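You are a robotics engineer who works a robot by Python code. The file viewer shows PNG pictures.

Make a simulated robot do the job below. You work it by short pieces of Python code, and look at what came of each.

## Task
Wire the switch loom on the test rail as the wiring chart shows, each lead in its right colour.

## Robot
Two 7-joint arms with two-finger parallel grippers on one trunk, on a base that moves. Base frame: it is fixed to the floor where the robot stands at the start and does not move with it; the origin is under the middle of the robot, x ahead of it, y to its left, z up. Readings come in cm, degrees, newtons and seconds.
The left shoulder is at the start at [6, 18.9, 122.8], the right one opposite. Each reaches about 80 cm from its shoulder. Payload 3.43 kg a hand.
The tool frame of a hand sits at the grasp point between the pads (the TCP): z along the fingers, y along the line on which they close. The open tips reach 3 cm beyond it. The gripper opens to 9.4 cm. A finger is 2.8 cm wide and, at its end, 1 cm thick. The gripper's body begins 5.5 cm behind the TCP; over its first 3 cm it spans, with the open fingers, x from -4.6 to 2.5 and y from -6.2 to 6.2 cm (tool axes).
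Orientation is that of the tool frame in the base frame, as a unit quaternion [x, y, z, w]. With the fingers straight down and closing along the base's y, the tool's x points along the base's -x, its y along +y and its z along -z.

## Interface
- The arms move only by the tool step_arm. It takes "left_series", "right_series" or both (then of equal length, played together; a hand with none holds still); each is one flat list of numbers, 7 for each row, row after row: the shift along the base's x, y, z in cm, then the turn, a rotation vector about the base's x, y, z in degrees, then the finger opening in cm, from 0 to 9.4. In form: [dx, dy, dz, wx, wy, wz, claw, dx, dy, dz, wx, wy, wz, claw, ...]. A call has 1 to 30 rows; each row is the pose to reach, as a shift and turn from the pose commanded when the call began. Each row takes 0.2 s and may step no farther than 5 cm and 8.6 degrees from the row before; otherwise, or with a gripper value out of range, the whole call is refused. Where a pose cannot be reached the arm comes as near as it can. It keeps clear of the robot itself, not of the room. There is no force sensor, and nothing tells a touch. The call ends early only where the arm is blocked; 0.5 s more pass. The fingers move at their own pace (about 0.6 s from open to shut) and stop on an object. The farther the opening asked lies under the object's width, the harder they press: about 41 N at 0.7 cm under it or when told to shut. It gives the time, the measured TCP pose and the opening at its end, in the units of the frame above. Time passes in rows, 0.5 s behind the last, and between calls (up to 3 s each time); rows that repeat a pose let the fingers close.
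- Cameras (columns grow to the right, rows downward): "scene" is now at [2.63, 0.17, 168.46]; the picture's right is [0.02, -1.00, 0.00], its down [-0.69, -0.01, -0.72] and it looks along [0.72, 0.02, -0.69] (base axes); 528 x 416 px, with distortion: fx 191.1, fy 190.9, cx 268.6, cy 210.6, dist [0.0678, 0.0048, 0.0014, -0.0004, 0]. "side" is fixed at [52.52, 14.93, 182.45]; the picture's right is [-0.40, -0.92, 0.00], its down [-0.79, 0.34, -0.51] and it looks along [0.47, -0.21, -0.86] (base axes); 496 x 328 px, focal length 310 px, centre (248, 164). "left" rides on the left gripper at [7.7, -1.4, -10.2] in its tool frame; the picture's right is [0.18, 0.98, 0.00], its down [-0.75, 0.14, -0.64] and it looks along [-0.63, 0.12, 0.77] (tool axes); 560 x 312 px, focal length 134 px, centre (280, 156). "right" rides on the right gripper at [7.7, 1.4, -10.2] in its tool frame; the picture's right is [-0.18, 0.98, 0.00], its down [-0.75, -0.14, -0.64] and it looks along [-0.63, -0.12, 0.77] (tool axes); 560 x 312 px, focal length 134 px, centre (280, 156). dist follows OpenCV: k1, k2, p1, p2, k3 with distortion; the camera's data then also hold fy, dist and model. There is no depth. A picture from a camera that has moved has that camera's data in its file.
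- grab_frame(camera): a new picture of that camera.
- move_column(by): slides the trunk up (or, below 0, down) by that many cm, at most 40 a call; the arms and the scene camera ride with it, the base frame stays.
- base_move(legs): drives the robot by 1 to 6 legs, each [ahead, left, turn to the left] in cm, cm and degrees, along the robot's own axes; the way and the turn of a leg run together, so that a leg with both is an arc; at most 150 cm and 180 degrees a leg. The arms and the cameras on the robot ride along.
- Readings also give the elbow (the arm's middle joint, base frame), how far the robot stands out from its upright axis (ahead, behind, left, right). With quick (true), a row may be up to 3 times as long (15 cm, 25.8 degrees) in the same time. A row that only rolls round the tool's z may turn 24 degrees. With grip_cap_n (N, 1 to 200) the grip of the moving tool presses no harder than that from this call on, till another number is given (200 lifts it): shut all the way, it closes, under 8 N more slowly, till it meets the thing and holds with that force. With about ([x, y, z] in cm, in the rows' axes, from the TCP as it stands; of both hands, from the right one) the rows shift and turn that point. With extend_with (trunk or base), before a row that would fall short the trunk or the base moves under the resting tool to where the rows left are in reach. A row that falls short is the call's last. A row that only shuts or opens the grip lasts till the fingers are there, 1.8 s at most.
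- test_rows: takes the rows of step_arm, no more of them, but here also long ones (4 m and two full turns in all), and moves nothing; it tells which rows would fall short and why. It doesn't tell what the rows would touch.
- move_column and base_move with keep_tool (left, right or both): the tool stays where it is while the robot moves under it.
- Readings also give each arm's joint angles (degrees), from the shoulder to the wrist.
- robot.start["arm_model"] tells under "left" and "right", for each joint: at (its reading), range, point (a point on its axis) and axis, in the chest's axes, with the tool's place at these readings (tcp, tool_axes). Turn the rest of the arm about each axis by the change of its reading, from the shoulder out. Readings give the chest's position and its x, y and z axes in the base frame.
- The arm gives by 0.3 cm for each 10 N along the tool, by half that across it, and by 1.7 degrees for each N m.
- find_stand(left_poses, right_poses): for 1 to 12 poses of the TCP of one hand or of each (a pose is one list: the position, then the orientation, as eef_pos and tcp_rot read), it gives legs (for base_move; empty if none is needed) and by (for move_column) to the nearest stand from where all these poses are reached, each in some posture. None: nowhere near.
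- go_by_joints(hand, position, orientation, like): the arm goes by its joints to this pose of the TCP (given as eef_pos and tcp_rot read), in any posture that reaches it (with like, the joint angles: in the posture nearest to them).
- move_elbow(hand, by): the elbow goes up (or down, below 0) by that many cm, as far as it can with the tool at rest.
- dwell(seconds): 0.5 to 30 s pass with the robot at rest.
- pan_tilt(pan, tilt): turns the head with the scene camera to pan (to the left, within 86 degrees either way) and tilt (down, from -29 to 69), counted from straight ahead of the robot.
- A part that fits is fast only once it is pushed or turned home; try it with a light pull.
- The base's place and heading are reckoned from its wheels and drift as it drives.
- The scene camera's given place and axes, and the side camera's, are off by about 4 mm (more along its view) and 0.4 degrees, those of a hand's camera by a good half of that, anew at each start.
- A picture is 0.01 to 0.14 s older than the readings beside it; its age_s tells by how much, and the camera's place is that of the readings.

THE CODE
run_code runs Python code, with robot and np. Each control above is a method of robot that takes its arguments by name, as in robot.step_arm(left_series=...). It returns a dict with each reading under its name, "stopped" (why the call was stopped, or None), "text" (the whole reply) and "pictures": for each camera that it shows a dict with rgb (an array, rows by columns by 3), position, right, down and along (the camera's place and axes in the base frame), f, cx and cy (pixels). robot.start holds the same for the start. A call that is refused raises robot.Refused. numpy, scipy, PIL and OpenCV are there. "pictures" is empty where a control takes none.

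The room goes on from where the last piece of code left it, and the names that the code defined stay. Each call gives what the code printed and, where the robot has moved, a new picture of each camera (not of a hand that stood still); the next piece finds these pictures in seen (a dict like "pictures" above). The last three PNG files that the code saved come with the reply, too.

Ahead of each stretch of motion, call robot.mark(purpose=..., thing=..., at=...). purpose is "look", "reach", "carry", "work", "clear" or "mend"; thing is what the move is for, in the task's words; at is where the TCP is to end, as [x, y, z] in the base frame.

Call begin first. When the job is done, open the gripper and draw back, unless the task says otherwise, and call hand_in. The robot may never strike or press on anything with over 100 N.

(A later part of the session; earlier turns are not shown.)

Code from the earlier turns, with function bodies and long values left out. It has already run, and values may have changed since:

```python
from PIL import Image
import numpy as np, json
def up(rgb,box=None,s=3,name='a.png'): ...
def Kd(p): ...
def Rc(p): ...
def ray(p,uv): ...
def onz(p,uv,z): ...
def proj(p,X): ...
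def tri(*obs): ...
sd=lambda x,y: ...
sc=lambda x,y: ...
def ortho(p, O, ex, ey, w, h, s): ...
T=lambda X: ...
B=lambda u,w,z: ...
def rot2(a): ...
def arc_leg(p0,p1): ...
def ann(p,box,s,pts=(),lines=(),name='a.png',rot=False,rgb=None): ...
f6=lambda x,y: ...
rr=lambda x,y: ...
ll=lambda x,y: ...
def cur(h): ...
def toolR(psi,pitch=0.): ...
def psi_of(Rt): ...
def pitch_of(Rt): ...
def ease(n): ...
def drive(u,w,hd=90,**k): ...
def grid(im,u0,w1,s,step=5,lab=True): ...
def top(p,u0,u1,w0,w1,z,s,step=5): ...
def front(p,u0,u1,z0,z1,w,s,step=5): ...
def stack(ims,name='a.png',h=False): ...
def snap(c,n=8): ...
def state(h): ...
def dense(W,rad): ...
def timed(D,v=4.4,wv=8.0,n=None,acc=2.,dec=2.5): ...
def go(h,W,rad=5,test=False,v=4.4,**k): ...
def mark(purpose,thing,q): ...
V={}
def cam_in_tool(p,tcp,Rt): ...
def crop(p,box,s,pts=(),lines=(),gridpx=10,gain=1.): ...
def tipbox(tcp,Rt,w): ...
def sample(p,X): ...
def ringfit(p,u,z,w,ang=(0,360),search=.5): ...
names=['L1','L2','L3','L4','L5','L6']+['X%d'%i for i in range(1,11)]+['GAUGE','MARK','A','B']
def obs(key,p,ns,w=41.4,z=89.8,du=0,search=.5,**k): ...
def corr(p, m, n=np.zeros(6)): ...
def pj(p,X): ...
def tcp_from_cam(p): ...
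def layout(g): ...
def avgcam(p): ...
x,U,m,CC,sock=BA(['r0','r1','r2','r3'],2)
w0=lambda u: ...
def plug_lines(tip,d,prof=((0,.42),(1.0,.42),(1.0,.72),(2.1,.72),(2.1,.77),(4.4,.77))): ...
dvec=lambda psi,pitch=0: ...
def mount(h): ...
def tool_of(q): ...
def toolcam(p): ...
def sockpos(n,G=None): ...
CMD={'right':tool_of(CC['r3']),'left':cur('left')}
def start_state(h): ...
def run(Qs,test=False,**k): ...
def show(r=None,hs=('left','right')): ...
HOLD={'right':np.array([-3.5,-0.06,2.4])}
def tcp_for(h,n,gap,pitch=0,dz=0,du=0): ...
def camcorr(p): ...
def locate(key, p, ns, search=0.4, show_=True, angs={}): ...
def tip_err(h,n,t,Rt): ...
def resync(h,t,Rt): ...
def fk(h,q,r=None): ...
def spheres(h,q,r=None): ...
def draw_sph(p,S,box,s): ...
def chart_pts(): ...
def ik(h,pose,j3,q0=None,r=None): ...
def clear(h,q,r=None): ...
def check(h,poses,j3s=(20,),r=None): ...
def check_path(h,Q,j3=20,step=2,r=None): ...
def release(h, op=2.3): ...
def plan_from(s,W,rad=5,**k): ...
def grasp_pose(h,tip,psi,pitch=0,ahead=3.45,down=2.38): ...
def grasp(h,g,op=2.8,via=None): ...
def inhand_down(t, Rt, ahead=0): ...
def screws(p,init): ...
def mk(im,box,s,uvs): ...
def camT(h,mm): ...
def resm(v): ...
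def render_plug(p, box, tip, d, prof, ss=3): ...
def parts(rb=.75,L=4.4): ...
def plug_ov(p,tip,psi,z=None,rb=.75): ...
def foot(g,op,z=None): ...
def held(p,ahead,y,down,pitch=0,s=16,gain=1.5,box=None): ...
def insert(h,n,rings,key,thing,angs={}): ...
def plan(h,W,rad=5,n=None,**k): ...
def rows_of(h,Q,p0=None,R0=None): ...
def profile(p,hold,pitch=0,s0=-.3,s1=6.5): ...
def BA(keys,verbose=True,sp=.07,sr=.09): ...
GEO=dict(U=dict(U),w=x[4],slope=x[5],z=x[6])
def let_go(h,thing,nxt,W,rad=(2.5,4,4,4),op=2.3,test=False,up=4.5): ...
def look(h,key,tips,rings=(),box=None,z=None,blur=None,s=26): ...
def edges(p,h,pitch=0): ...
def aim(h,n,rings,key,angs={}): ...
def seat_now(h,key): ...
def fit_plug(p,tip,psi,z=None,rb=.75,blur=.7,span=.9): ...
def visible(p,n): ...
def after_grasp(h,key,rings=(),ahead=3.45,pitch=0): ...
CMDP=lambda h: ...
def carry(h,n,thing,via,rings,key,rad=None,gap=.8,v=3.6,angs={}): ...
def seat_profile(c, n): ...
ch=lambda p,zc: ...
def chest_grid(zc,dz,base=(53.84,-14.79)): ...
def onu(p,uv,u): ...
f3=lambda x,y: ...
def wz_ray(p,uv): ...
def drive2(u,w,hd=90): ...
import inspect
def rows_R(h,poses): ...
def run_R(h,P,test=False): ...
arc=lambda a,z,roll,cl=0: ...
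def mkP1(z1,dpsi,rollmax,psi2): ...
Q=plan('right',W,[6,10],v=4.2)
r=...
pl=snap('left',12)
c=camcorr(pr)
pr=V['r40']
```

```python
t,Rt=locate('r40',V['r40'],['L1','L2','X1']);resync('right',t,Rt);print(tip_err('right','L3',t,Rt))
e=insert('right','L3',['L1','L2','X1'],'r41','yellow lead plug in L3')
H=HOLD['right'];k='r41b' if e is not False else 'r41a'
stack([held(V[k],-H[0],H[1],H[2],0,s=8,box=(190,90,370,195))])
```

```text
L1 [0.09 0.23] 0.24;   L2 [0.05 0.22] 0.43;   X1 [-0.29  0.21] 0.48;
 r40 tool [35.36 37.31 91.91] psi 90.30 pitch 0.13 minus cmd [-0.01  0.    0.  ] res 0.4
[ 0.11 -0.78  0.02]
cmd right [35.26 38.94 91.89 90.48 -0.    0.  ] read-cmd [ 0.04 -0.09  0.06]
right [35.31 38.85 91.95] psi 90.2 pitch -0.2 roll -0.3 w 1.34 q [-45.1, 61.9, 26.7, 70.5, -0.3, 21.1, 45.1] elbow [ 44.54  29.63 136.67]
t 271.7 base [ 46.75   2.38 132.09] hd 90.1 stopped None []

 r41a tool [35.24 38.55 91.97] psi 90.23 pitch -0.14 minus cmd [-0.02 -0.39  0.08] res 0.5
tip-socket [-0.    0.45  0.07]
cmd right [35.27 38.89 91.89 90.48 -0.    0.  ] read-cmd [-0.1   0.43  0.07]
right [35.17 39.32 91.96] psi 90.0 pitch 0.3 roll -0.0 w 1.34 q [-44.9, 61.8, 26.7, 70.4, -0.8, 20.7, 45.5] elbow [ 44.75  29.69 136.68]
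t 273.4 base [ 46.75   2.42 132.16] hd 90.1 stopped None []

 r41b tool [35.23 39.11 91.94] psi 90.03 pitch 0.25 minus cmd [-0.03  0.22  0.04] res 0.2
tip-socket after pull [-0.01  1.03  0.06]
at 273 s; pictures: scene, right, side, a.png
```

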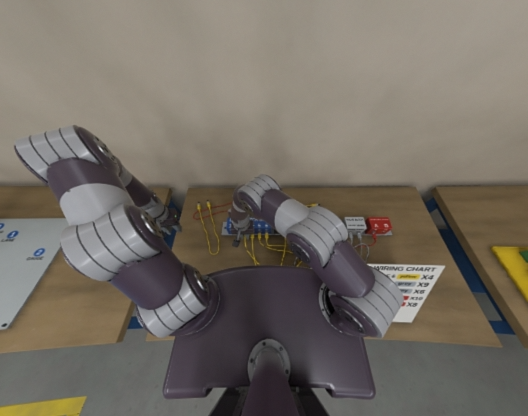

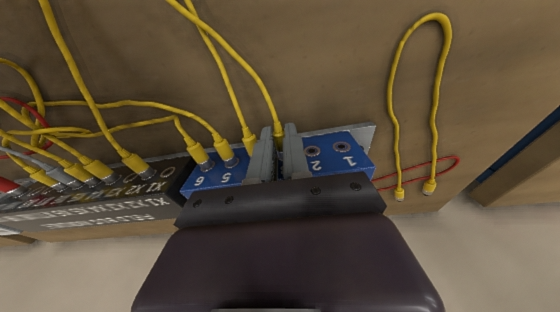

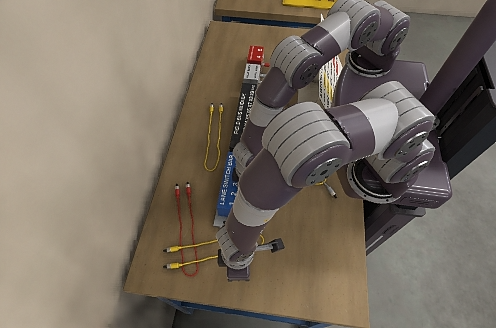

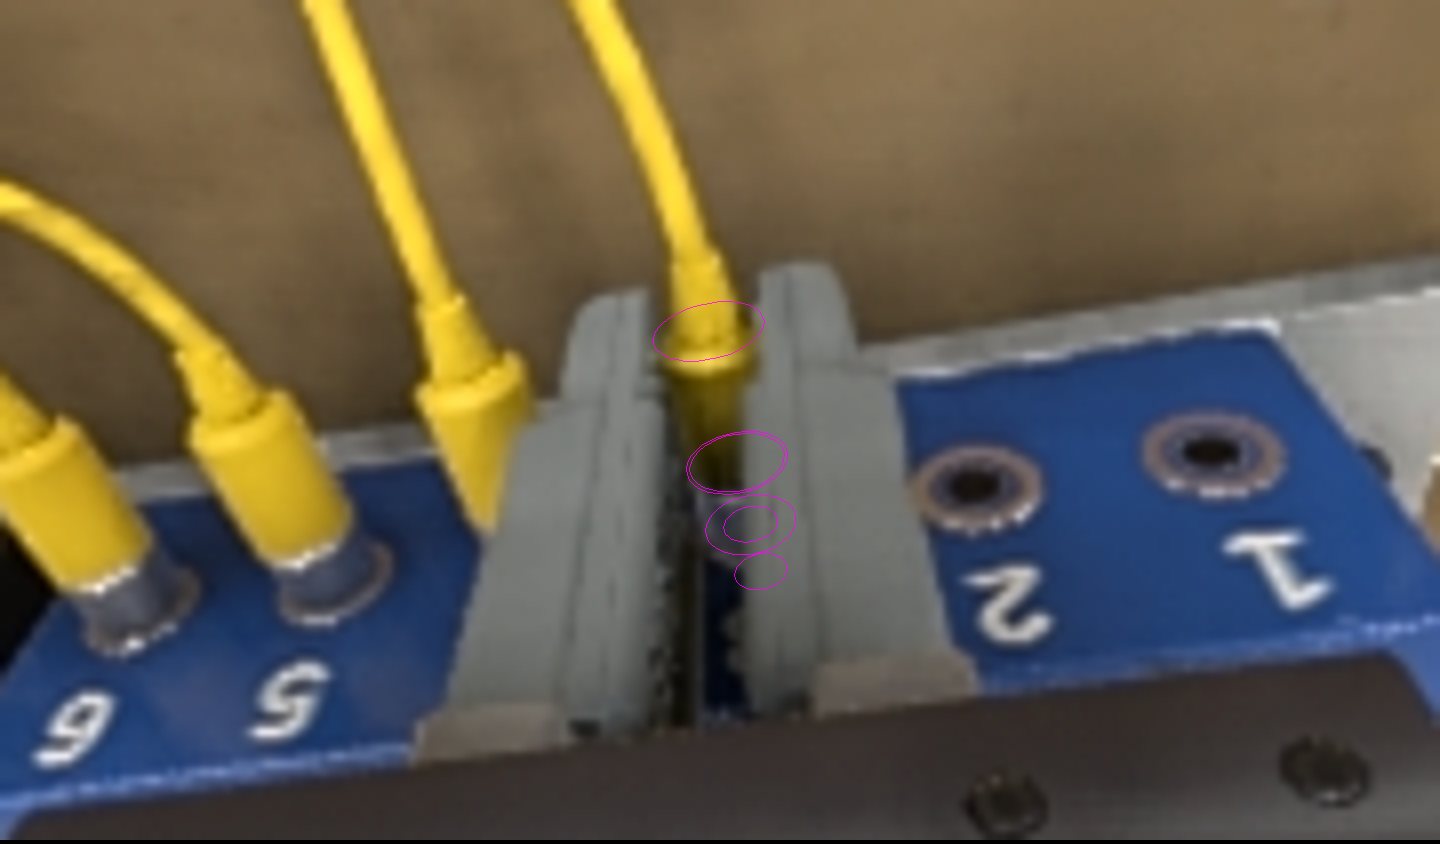

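```python
seat_now('right','r41b')
r=let_go('right','yellow lead plug in L3','yellow lead plug behind the rail',[(41,42,100.5,82,0,2.5),(66,54.5,100,18,0,2.8),(70.9,55.5,95.5,7,0,2.8)],rad=(2.5,4,3),op=2.3,up=5.5)
if not r['stopped']:
    o=look('right','r42',[((75.2,56.2),7),((74.6,59.9),6)])
```

```text
clear/err [(20.7, 12, 0.0), (22.3, 17, 0.0), (22.0, 17, 0.0), (22.8, 12, 0.0), (20.6, 12, 0.0), (20.3, 12, 0.0)]
14 rows
cmd right [35.23 39.11 91.94 90.48  0.    2.3 ] read-cmd [-0.08  0.24 -0.03]
right [35.15 39.35 91.91] psi 90.7 pitch 0.3 roll -0.0 w 2.35 q [-44.8, 62.2, 26.4, 69.9, -0.6, 21.2, 44.8] elbow [ 44.52  29.56 136.44]
t 274.2 base [ 46.75   2.38 132.1 ] hd 90.2 stopped None []
cmd right [70.9 55.5 95.5  7.   0.   2.8] read-cmd [0.15 0.24 0.09]
right [71.05 55.74 95.59] psi 7.0 pitch -0.0 roll 0.0 w 2.76 q [6.5, 62.8, 21.8, 64.2, 0.1, 31.0, 76.5] elbow [ 69.26  38.79 137.59]
t 277.5 base [ 46.75   2.39 132.05] hd 90.1 stopped None []
tool [70.98 55.7  95.6 ] minus cmd [0.08 0.2  0.1 ]
plug tip [74.99 55.96] psi 4.8 cost 0.184
plug tip [74.45 59.69] psi 4.3 cost 0.219
at 277 s; pictures: scene, right, side, a.png
```

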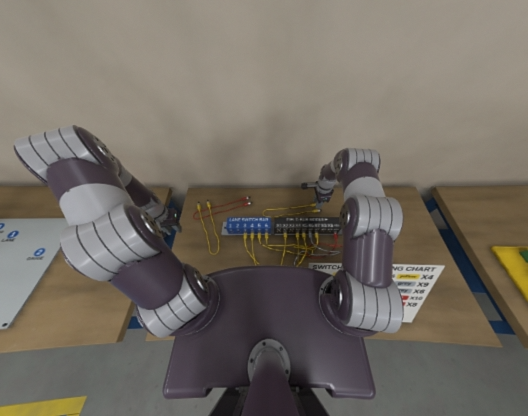

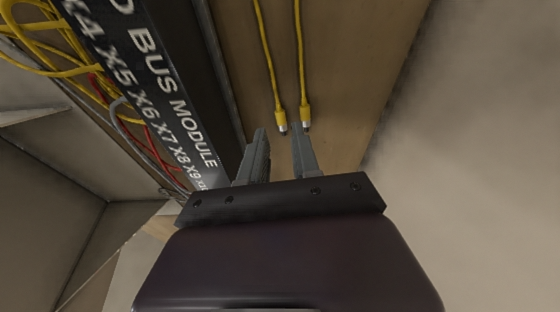

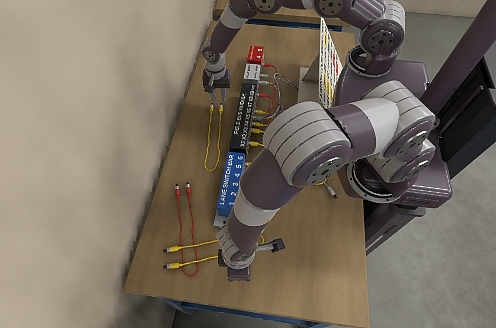

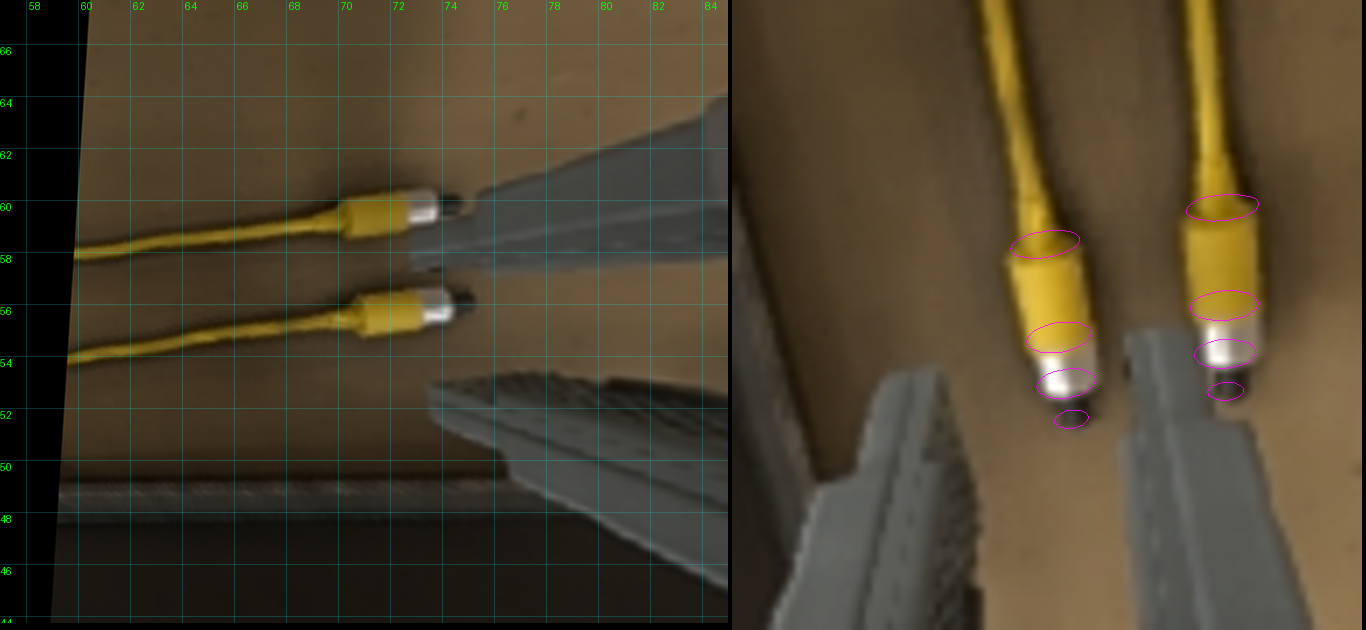

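```python
g=grasp_pose('right',*o[0],0,3.42,2.38);print(g)
mark('reach','yellow lead plug behind the rail',g);r=grasp('right',g,2.7)
after_grasp('right','r43')
if 1.28<r['right_gripper_width']<1.45:
    HOLD['right'][0]=-3.5
    res=carry('right','X1','yellow lead plug to X1',[(70,53.5,102,12,0,0),(55,39,105,75,0,0)],['L1','L2','X3','X8','X9'],'r44',rad=[4,5,1.2])
    pr=V['r44'];Image.fromarray(pr['rgb']).resize((1400,780),Image.LANCZOS).save('b.png')
```

```text
[71.58 55.74 88.19  4.76  0.  ]
7 rows
cmd right [71.58 55.74 88.19  4.76  0.    0.  ] read-cmd [-0.05 -0.12 -0.04]
right [71.53 55.61 88.15] psi 5.0 pitch -0.1 roll 0.3 w 1.36 q [7.1, 76.8, 19.8, 53.8, 0.0, 29.2, 78.0] elbow [ 69.19  39.2  130.44]
t 280.2 base [ 46.75   2.39 132.05] hd 90.1 stopped None []
tool [71.52 55.66 88.1 ] minus cmd [-0.05 -0.08 -0.09]
down 2.3379242304687553
edges: nut/body 2.30 rear 4.78
17 rows
clear/err [(17.3, 12, 0.0), (21.8, 12, 0.0), (22.0, 16, 0.0), (15.2, 23, 0.0), (10.4, 23, 0.0), (12.1, 23, 0.0), (12.5, 23, 0.0)]
TEST every row is in reach
cmd right [51.47 37.42 91.8  90.48  0.    0.  ] read-cmd [-0.15 -0.04 -0.16]
right [51.32 37.39 91.64] psi 90.2 pitch -0.3 roll -0.1 w 1.35 q [-26.5, 48.2, 42.0, 87.6, 0.7, 2.2, 25.5] elbow [ 53.39  33.12 139.24]
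t 284.0 base [ 46.75   2.39 132.09] hd 90.1 stopped None []
   L1 [0.37 0.16] 0.38;   L2 [0.32 0.17] 0.32;   X3 [-0.02  0.17] 0.49;   X8 [-0.24  0.23] 0.80;   X9 [-0.26  0.21] 0.58;
 r44 tool [51.17 37.23 91.7 ] psi 90.28 pitch -0.22 minus cmd [-0.3  -0.19 -0.1 ] res 0.5
tip-socket [-0.28 -1.   -0.11]
edges: nut/body 2.32 rear 4.31
at 284 s; pictures: scene, right, side, a.png, b.png
```

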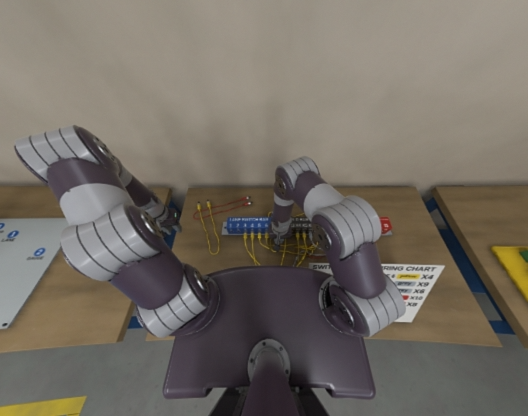

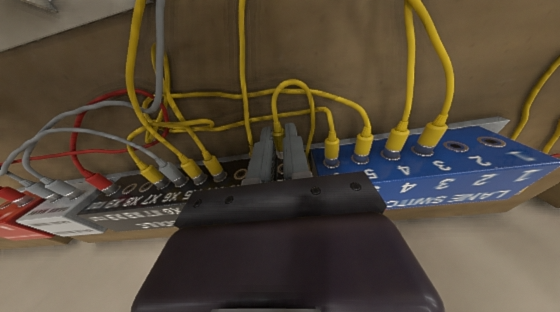

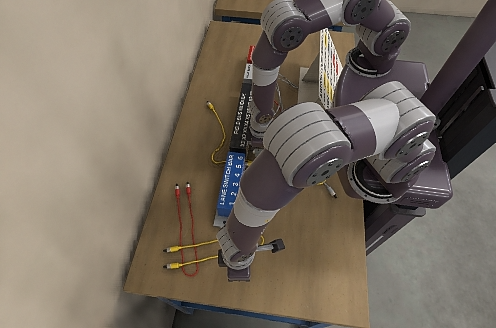

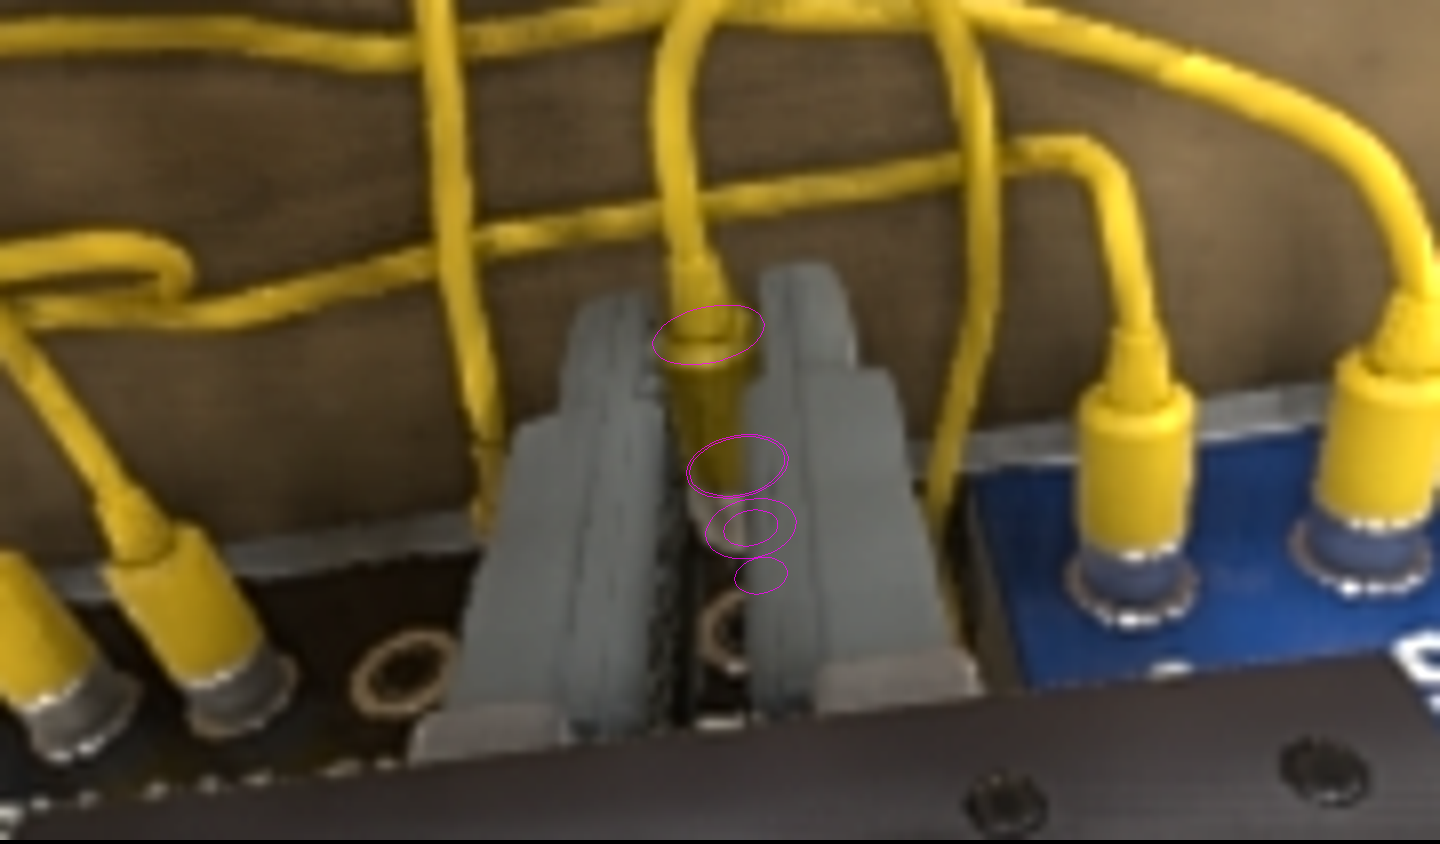

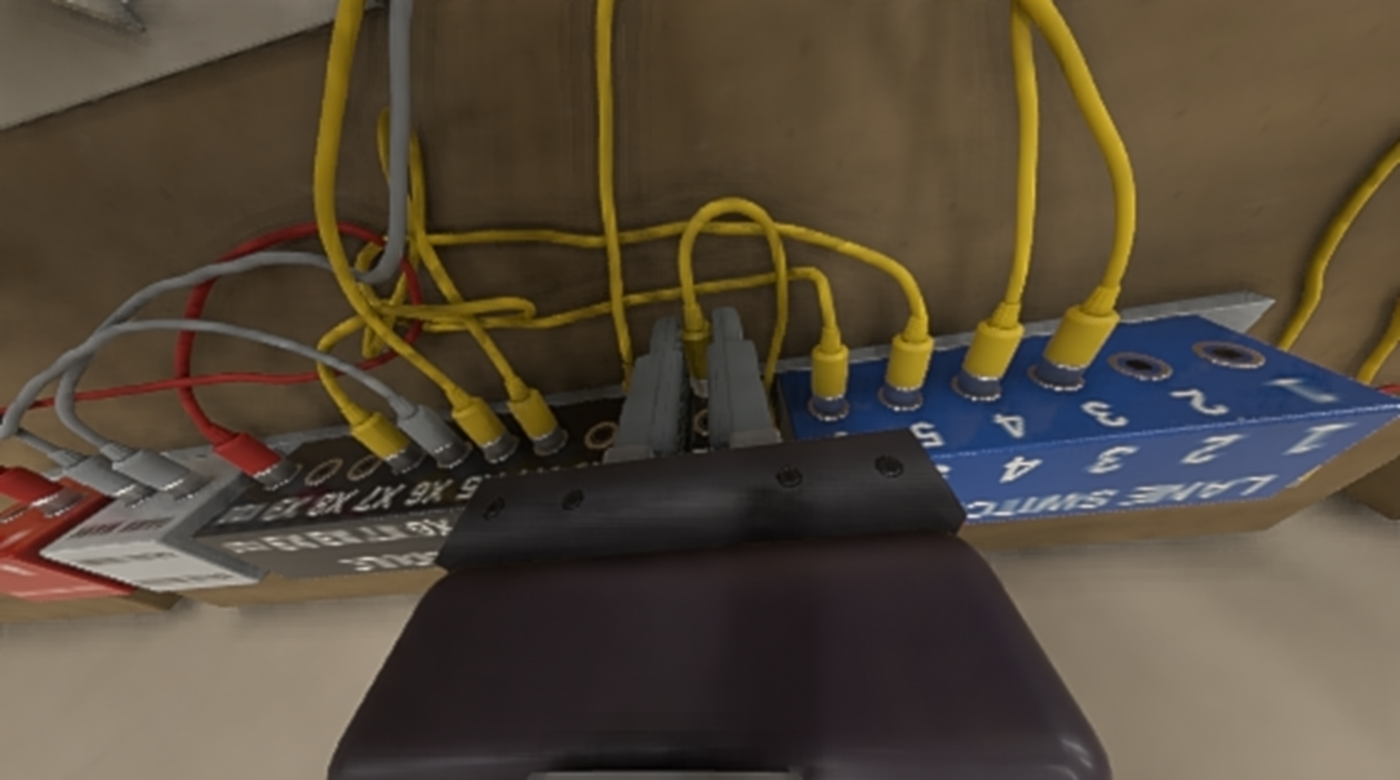

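```python
HOLD['right']=np.array([-3.46,-0.06,2.37])
e=insert('right','X1',['L1','L2','X3','X9'],'r45','yellow lead plug in X1')
H=HOLD['right'];k='r45b' if e is not False else 'r45a'
stack([held(V[k],-H[0],H[1],H[2],0,s=8,box=(190,90,370,195))])
pd=snap('side',20)
stack([top(pd,35,90,40,70,85.8,20)],'b.png',h=True)
```

```text
cmd right [51.46 39.11 91.83 90.48 -0.    0.  ] read-cmd [ 0.15 -0.22 -0.06]
right [51.6  38.9  91.77] psi 90.4 pitch -0.6 roll -0.2 w 1.35 q [-24.7, 49.6, 40.3, 85.2, 1.4, 5.5, 23.0] elbow [ 53.92  33.78 138.82]
t 285.5 base [ 46.75   2.38 132.06] hd 90.1 stopped None []

 r45a tool [51.47 38.84 91.79] psi 90.32 pitch -0.62 minus cmd [ 0.02 -0.28 -0.05] res 0.3
tip-socket [ 0.03  0.55 -0.08]
cmd right [51.46 39.06 91.83 90.48 -0.    0.  ] read-cmd [ 0.01  0.38 -0.06]
right [51.47 39.45 91.77] psi 90.1 pitch 0.1 roll 0.1 w 1.35 q [-24.7, 49.4, 40.4, 85.4, 0.7, 4.6, 23.9] elbow [ 54.05  33.67 139.16]
t 287.0 base [ 46.75   2.42 132.07] hd 90.1 stopped None []

 r45b tool [51.47 39.35 91.75] psi 90.09 pitch 0.07 minus cmd [ 0.02  0.29 -0.09] res 0.4
tip-socket after pull [ 0.03  1.09 -0.09]
at 287 s; pictures: scene, right, side, a.png, b.png
```

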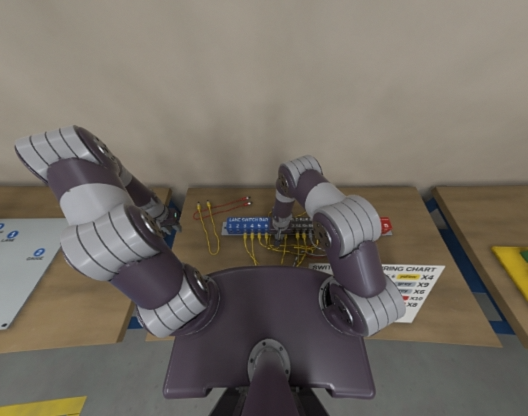

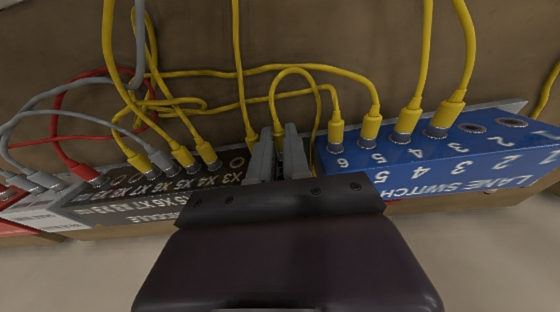

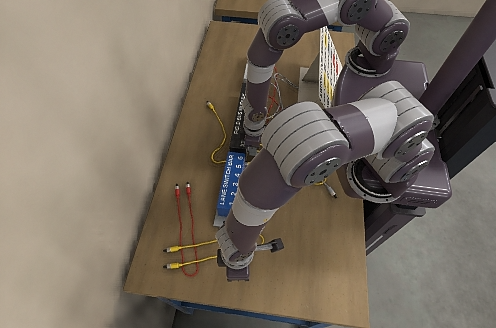

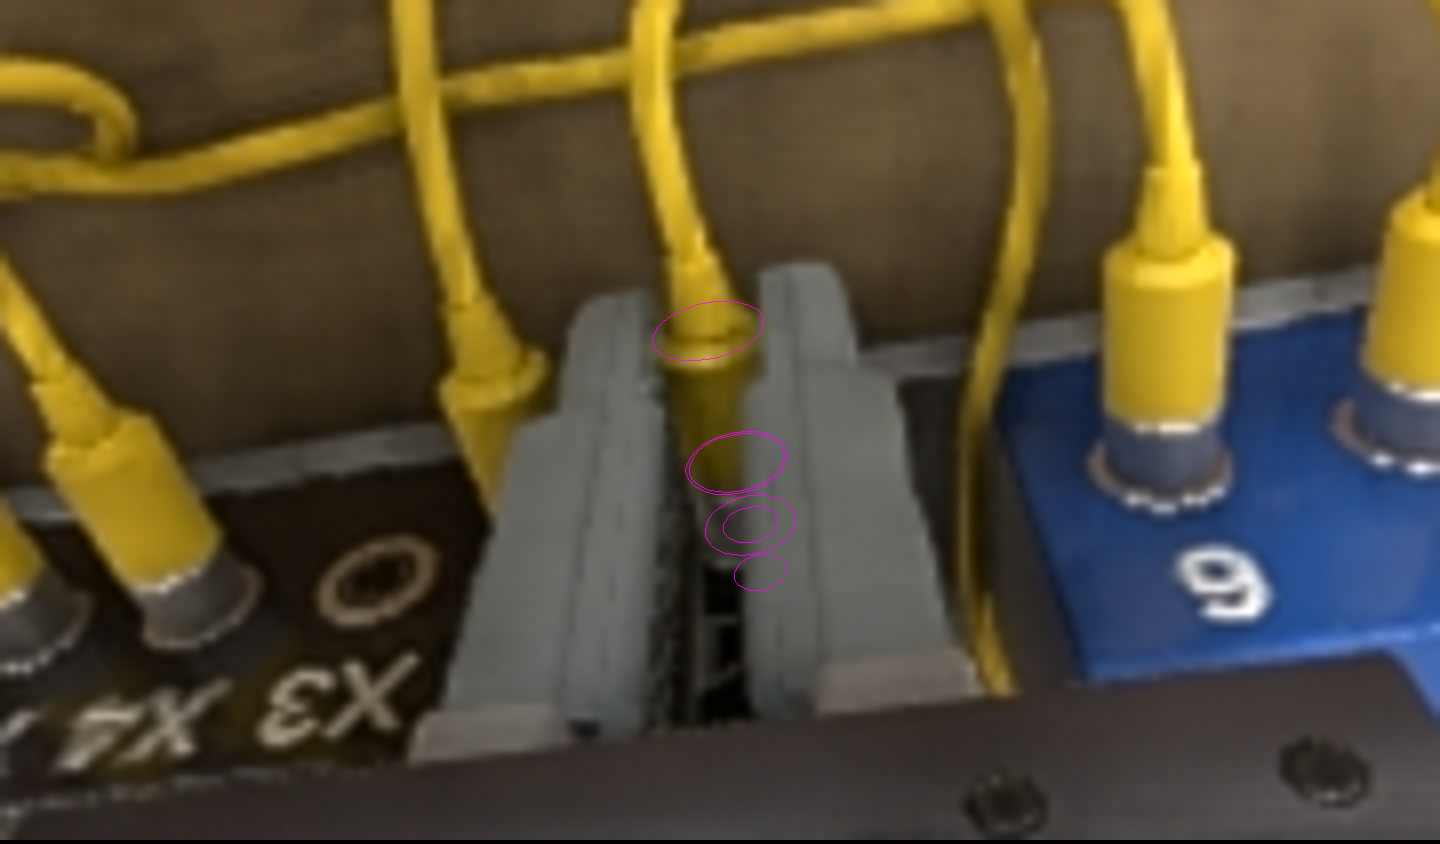

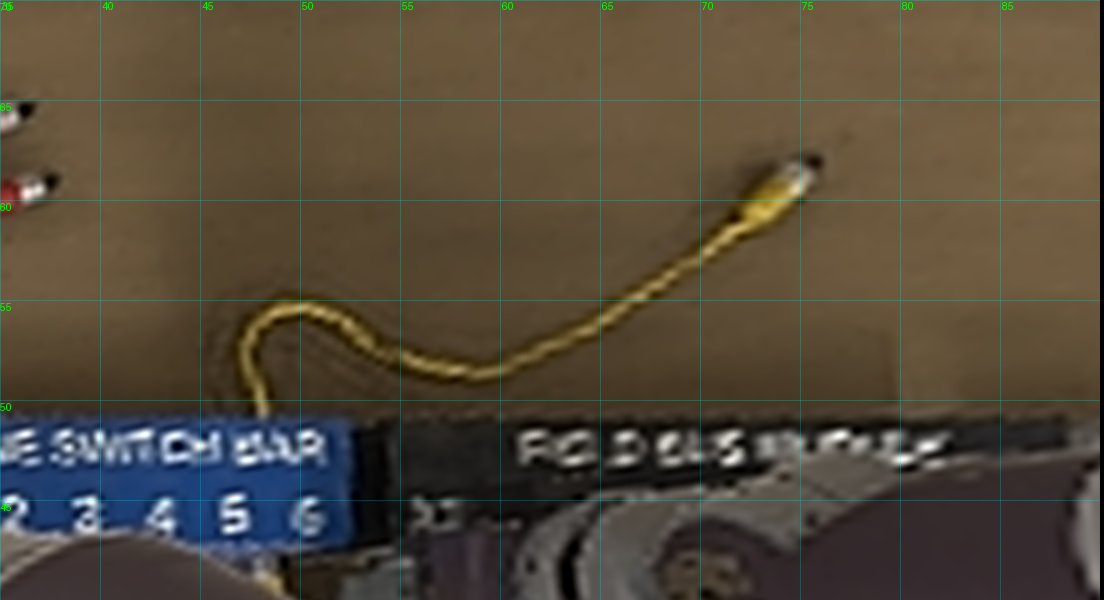

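```python
seat_now('right','r45b')
r=let_go('right','yellow lead plug in X1','yellow lead second plug',[(55,43,100.5,82,0,2.3),(68.5,56,100,45,0,3),(71.8,59.2,95.5,37,0,3)],rad=(2.5,4,3),op=2.05,up=5.5)
if not r['stopped']:
    o=look('right','r46',[((75.4,61.9),37)])
```

```text
clear/err [(13.4, 23, 0.0), (14.1, 23, 0.0), (22.8, 12, 0.0), (19.3, 12, 0.0), (18.9, 12, 0.0)]
11 rows
cmd right [51.47 39.35 91.75 90.48  0.    2.05] read-cmd [-0.04  0.11  0.03]
right [51.43 39.46 91.78] psi 90.7 pitch 0.1 roll 0.1 w 2.1 q [-24.6, 49.5, 40.3, 85.1, 0.8, 4.7, 23.3] elbow [ 54.06  33.93 139.05]
t 287.8 base [ 46.74   2.39 132.11] hd 90.1 stopped None []
cmd right [71.8 59.2 95.5 37.   0.   3. ] read-cmd [0.2  0.   0.17]
right [72.   59.2  95.67] psi 36.8 pitch -0.1 roll 0.1 w 2.94 q [7.3, 70.1, 17.0, 53.2, 0.3, 39.6, 45.6] elbow [ 69.66  39.16 134.87]
t 290.5 base [ 46.75   2.39 132.14] hd 90.1 stopped None []
tool [71.95 59.24 95.72] minus cmd [0.15 0.04 0.22]
plug tip [75.2  62.04] psi 39.2 cost 0.185
at 290 s; pictures: scene, right, side, a.png
```

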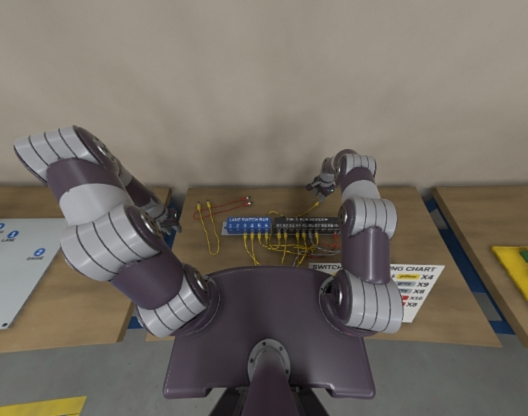

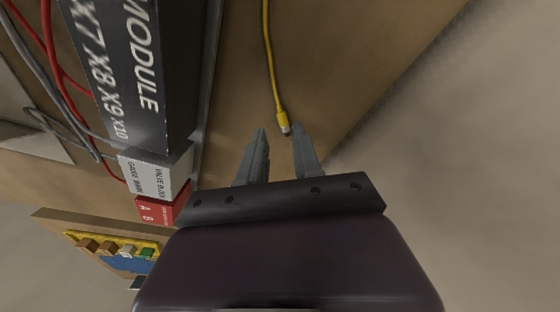

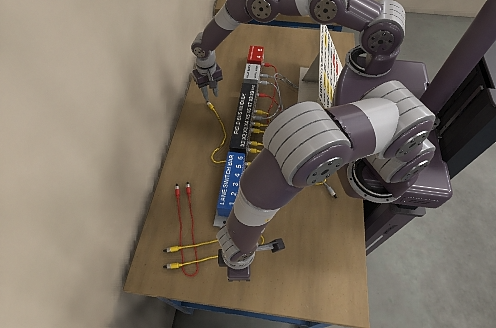

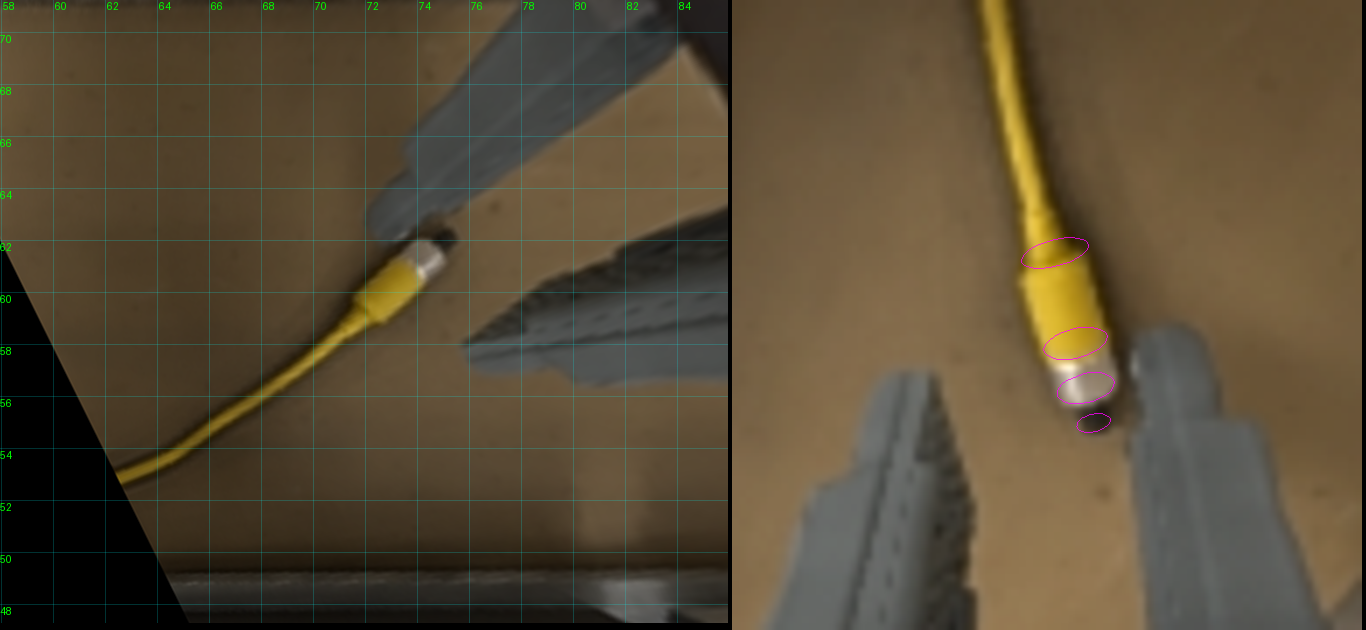

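```python
g=grasp_pose('right',*o[0],0,3.42,2.40);print(g)
mark('reach','yellow lead second plug',g);r=grasp('right',g,2.8)
after_grasp('right','r47')
W=[(70,55,104,42,0,0),(56,39,129,72,18,0),(45,34,130,88,18,0)]
Q=plan('right',W,[8,6],v=4.2);print(len(Q));tt=run({'right':Q},test=True)
if 1.28<r['right_gripper_width']<1.45 and 'every row' in tt['text']:
    HOLD['right'][0]=-3.47
    mark('carry','yellow lead second plug to L2',tcp_for('right','L2',.8,0));r=run({'right':Q})
    ps=snap('scene',3);pd=snap('side',3)
    stack([crop(ps,(200,130,350,280),5,gridpx=0),crop(pd,(190,70,340,220),5,gridpx=0)],h=True)
```

```text
[72.51 59.93 88.21 39.16  0.  ]
7 rows
cmd right [72.51 59.93 88.21 39.16  0.    0.  ] read-cmd [-0.1   0.31 -0.22]
right [72.41 60.24 87.99] psi 39.4 pitch 0.1 roll -0.0 w 1.35 q [7.6, 89.2, 10.5, 37.8, 0.2, 42.3, 43.0] elbow [ 69.8   38.89 126.21]
t 292.4 base [ 46.75   2.39 132.13] hd 90.1 stopped None []
tool [72.4  60.19 88.05] minus cmd [-0.11  0.26 -0.16]
down 2.3244540499630735
edges: nut/body 2.18 rear 4.09
17
TEST every row is in reach
cmd right [ 45.  34. 130.  88.  18.   0.] read-cmd [-0.02  0.17 -0.14]
right [ 44.98  34.17 129.86] psi 87.9 pitch 18.3 roll 0.3 w 1.35 q [-47.4, -9.9, 24.3, 113.1, -20.5, 41.9, 63.6] elbow [ 62.46  11.46 163.25]
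t 296.3 base [ 46.75   2.39 133.04] hd 90.1 stopped None []
at 296 s; pictures: scene, right, side, a.png
```

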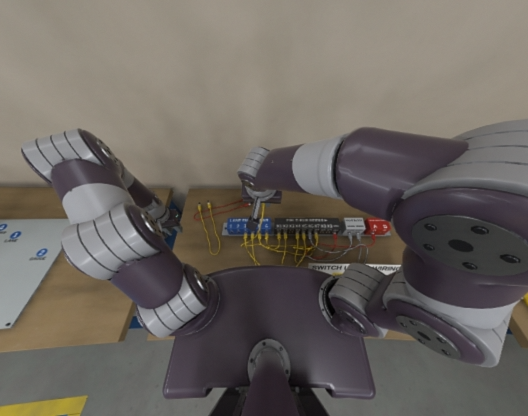

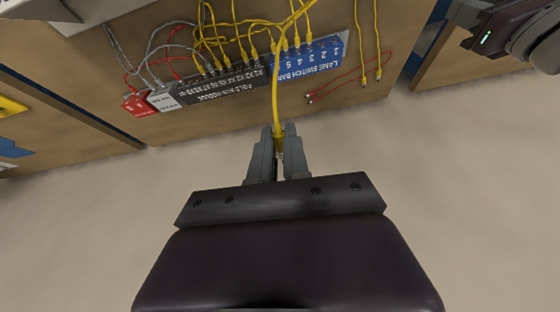

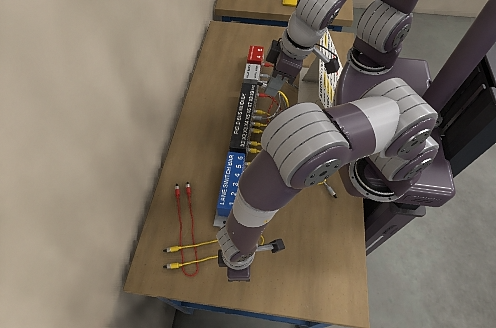

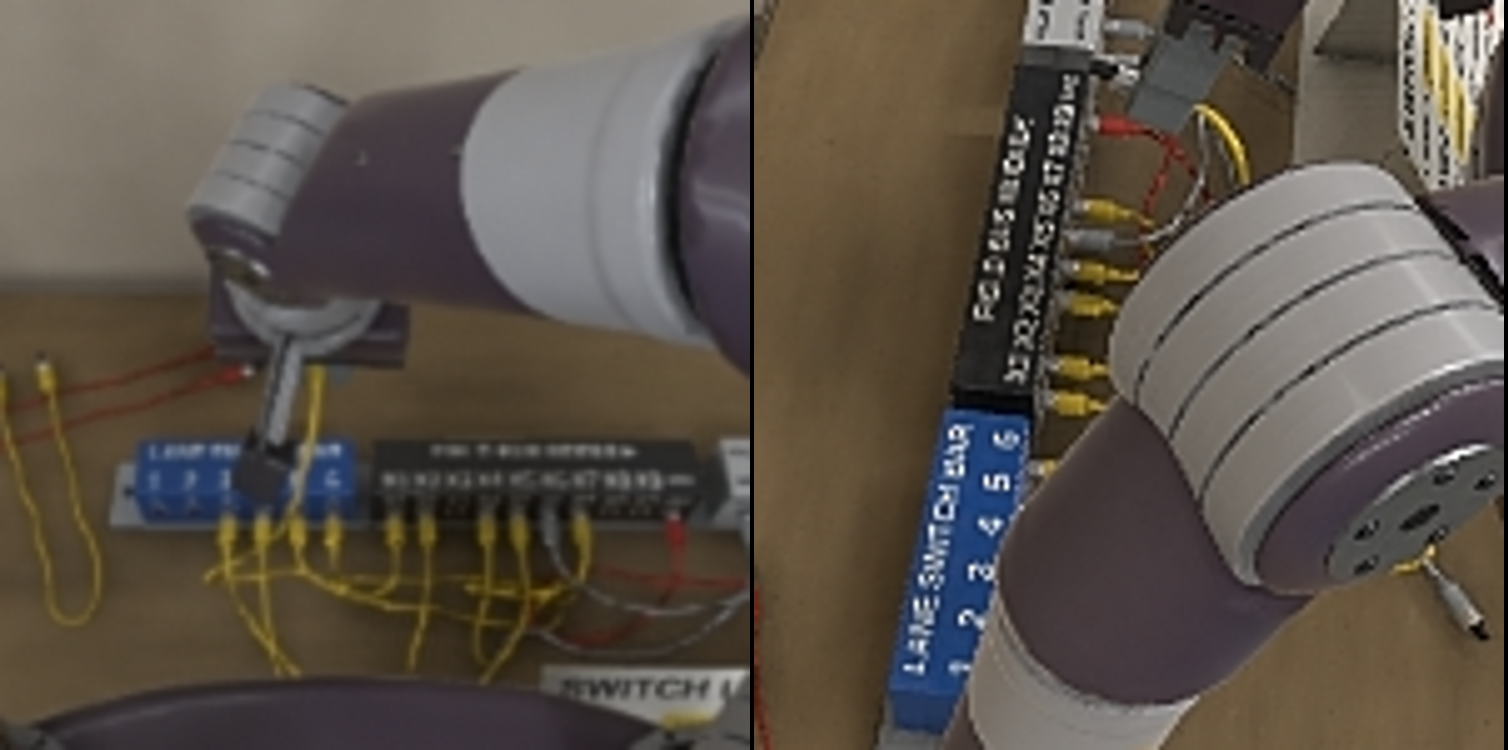

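```python
res=carry('right','L2','yellow lead second plug to L2',[(40,30.5,106,90,0,0),(32.5,35.5,99,90,0,0)],['L1','X3','X9'],'r48',rad=[6,3,1.2])
pr=V['r48'];Image.fromarray(pr['rgb']).resize((1400,780),Image.LANCZOS).save('b.png')
```

```text
14 rows
clear/err [(26.2, 16, 0.0), (19.7, 16, 0.0), (16.2, 16, 0.0), (22.6, 17, 0.0), (20.9, 12, 0.0), (20.5, 12, 0.0)]
TEST every row is in reach
cmd right [31.88 37.29 91.79 90.48  0.    0.  ] read-cmd [ 0.05 -0.07 -0.17]
right [31.93 37.22 91.62] psi 90.5 pitch 0.1 roll 0.2 w 1.35 q [-49.5, 64.3, 29.0, 62.7, 0.1, 23.6, 49.0] elbow [ 42.86  28.23 135.2 ]
t 299.5 base [ 46.75   2.39 133.14] hd 90.1 stopped None []
   L1 [0.03 0.14] 0.52;   X3 [-0.29  0.2 ] 0.85;   X9 [-0.48  0.21] 0.94;
 r48 tool [31.8  37.16 91.58] psi 90.46 pitch 0.12 minus cmd [-0.08 -0.13 -0.21] res 0.0
tip-socket [-0.08 -0.93 -0.21]
edges: nut/body 2.20 rear 4.10
at 300 s; pictures: scene, right, side, a.png, b.png
```

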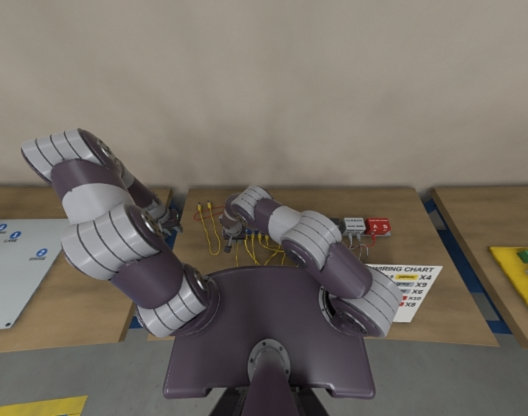

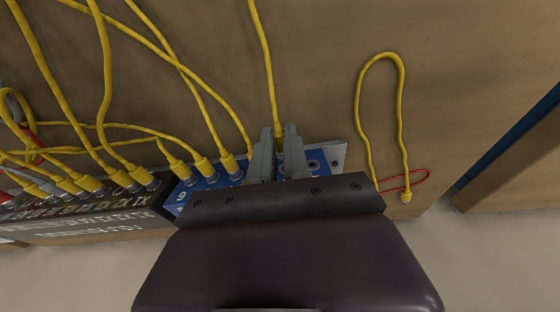

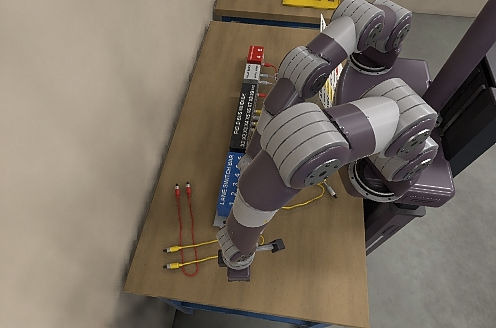

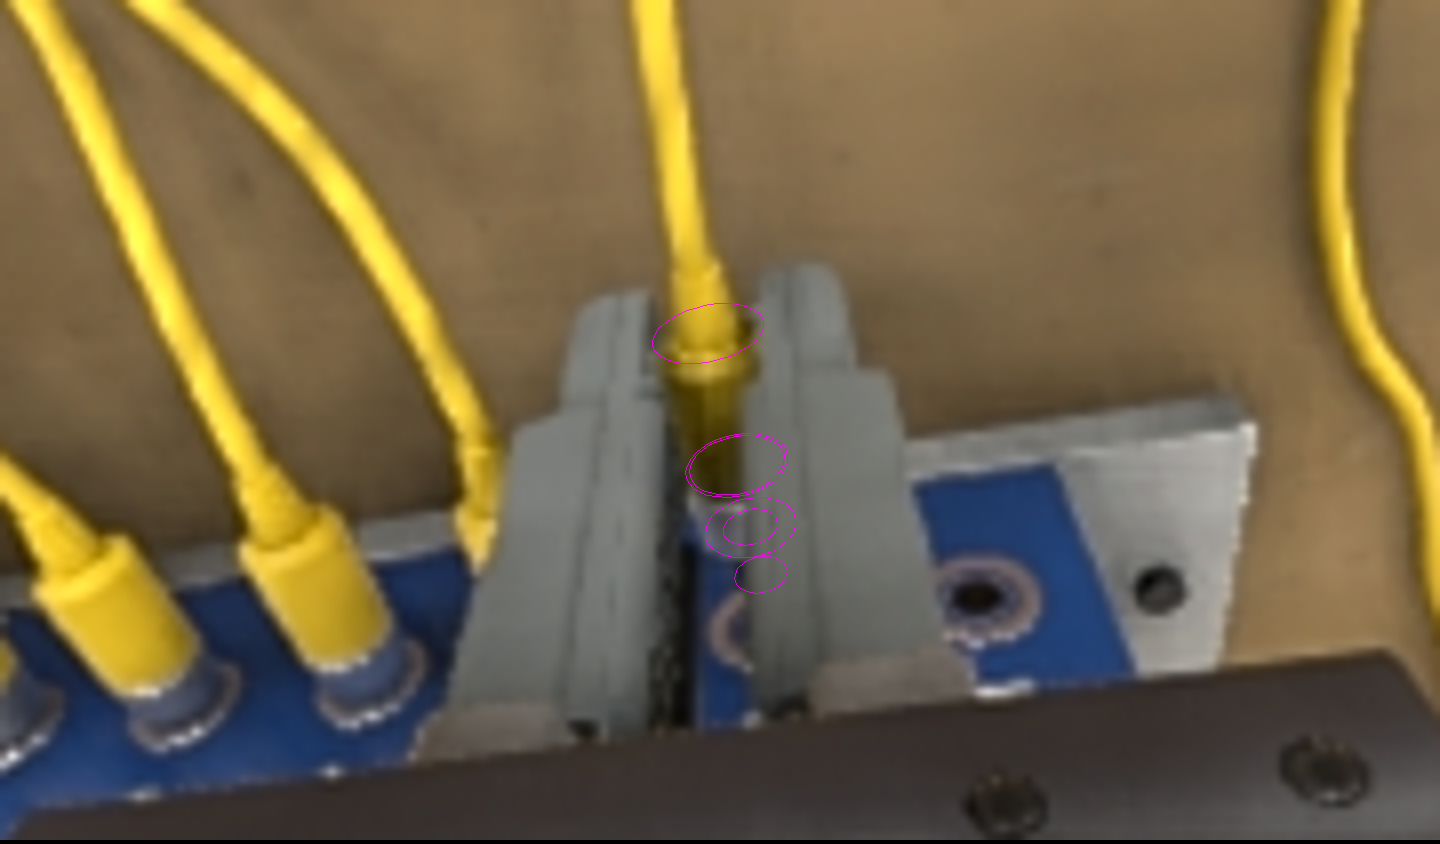

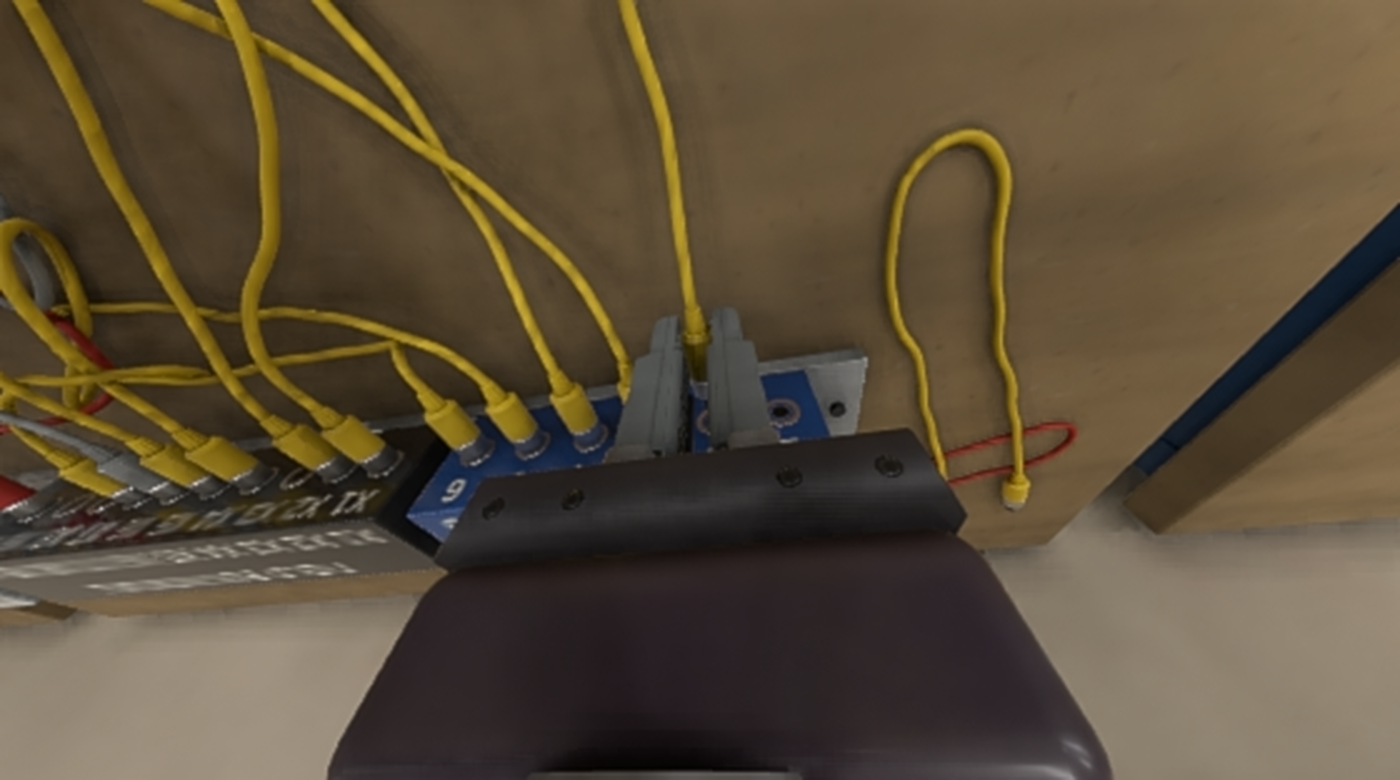

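```python
print(names); print({k:(v if not hasattr(v,'shape') else v.round(2)) for k,v in GEO.items()} if isinstance(GEO,dict) else GEO)
stack([front(CC[k],24,82,86,94,41.84,24,2) for k in ['r35','r36b','r40','r41b','r44','r45b','r48']])
print([k for k in CC])
```

```text
['L1', 'L2', 'L3', 'L4', 'L5', 'L6', 'X1', 'X2', 'X3', 'X4', 'X5', 'X6', 'X7', 'X8', 'X9', 'X10', 'GAUGE', 'MARK', 'A', 'B']
{'U': {'L1': np.float64(28.502877566331662), 'L2': np.float64(31.90287756633166), 'L3': np.float64(35.30287756633166), 'L4': np.float64(38.702877566331665), 'L5': np.float64(42.102877566331664), 'L6': np.float64(45.50287756633166), 'X1': np.float64(51.49339508103007), 'X2': np.float64(54.49339508103007), 'X3': np.float64(57.49339508103007), 'X4': np.float64(60.49339508103007), 'X5': np.float64(63.49339508103007), 'X6': np.float64(66.49339508103007), 'X7': np.float64(69.49339508103007), 'X8': np.float64(72.49339508103007), 'X9': np.float64(75.49339508103007), 'X10': np.float64(78.49339508103007), 'GAUGE': np.float64(85.49888274541014), 'MARK': np.float64(89.49888274541014), 'A': np.float64(96.48207867783007), 'B': np.float64(101.06414452145813)}, 'w': np.float64(41.84), 'slope': np.float64(0.83), 'z': np.float64(89.46)}
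['r0', 'r1', 'r2', 'r3', 'r4', 'r5', 'r6', 'r7', 'r8', 'r9', 'r10', 'r11', 'r12', 'r13a', 'r13b', 'l4', 'l5a', 'l5b', 'l6', 'l7', 'l8', 'l9a', 'l9b', 'r14', 'r15', 'r16', 'r17a', 'r17b', 'r18', 'r19', 'r20', 'r21a', 'r21b', 'l10', 'l11', 'l12', 'l13a', 'l13b', 'l14', 'l15', 'l16', 'l17a', 'l17b', 'l18', 'r22', 'l19', 'l20', 'l21a', 'l21b', 'r23', 'r24', 'r25', 'r26', 'r27a', 'r27b', 'r28', 'r29', 'r30', 'r31a', 'r31b', 'r33', 'r34', 'r35', 'r36a', 'r36b', 'r37', 'r38', 'l39', 'r40', 'r41a', 'r41b', 'r42', 'r43', 'r44', 'r45a', 'r45b', 'r46', 'r47', 'r48']
at 300 s; pictures: a.png
```

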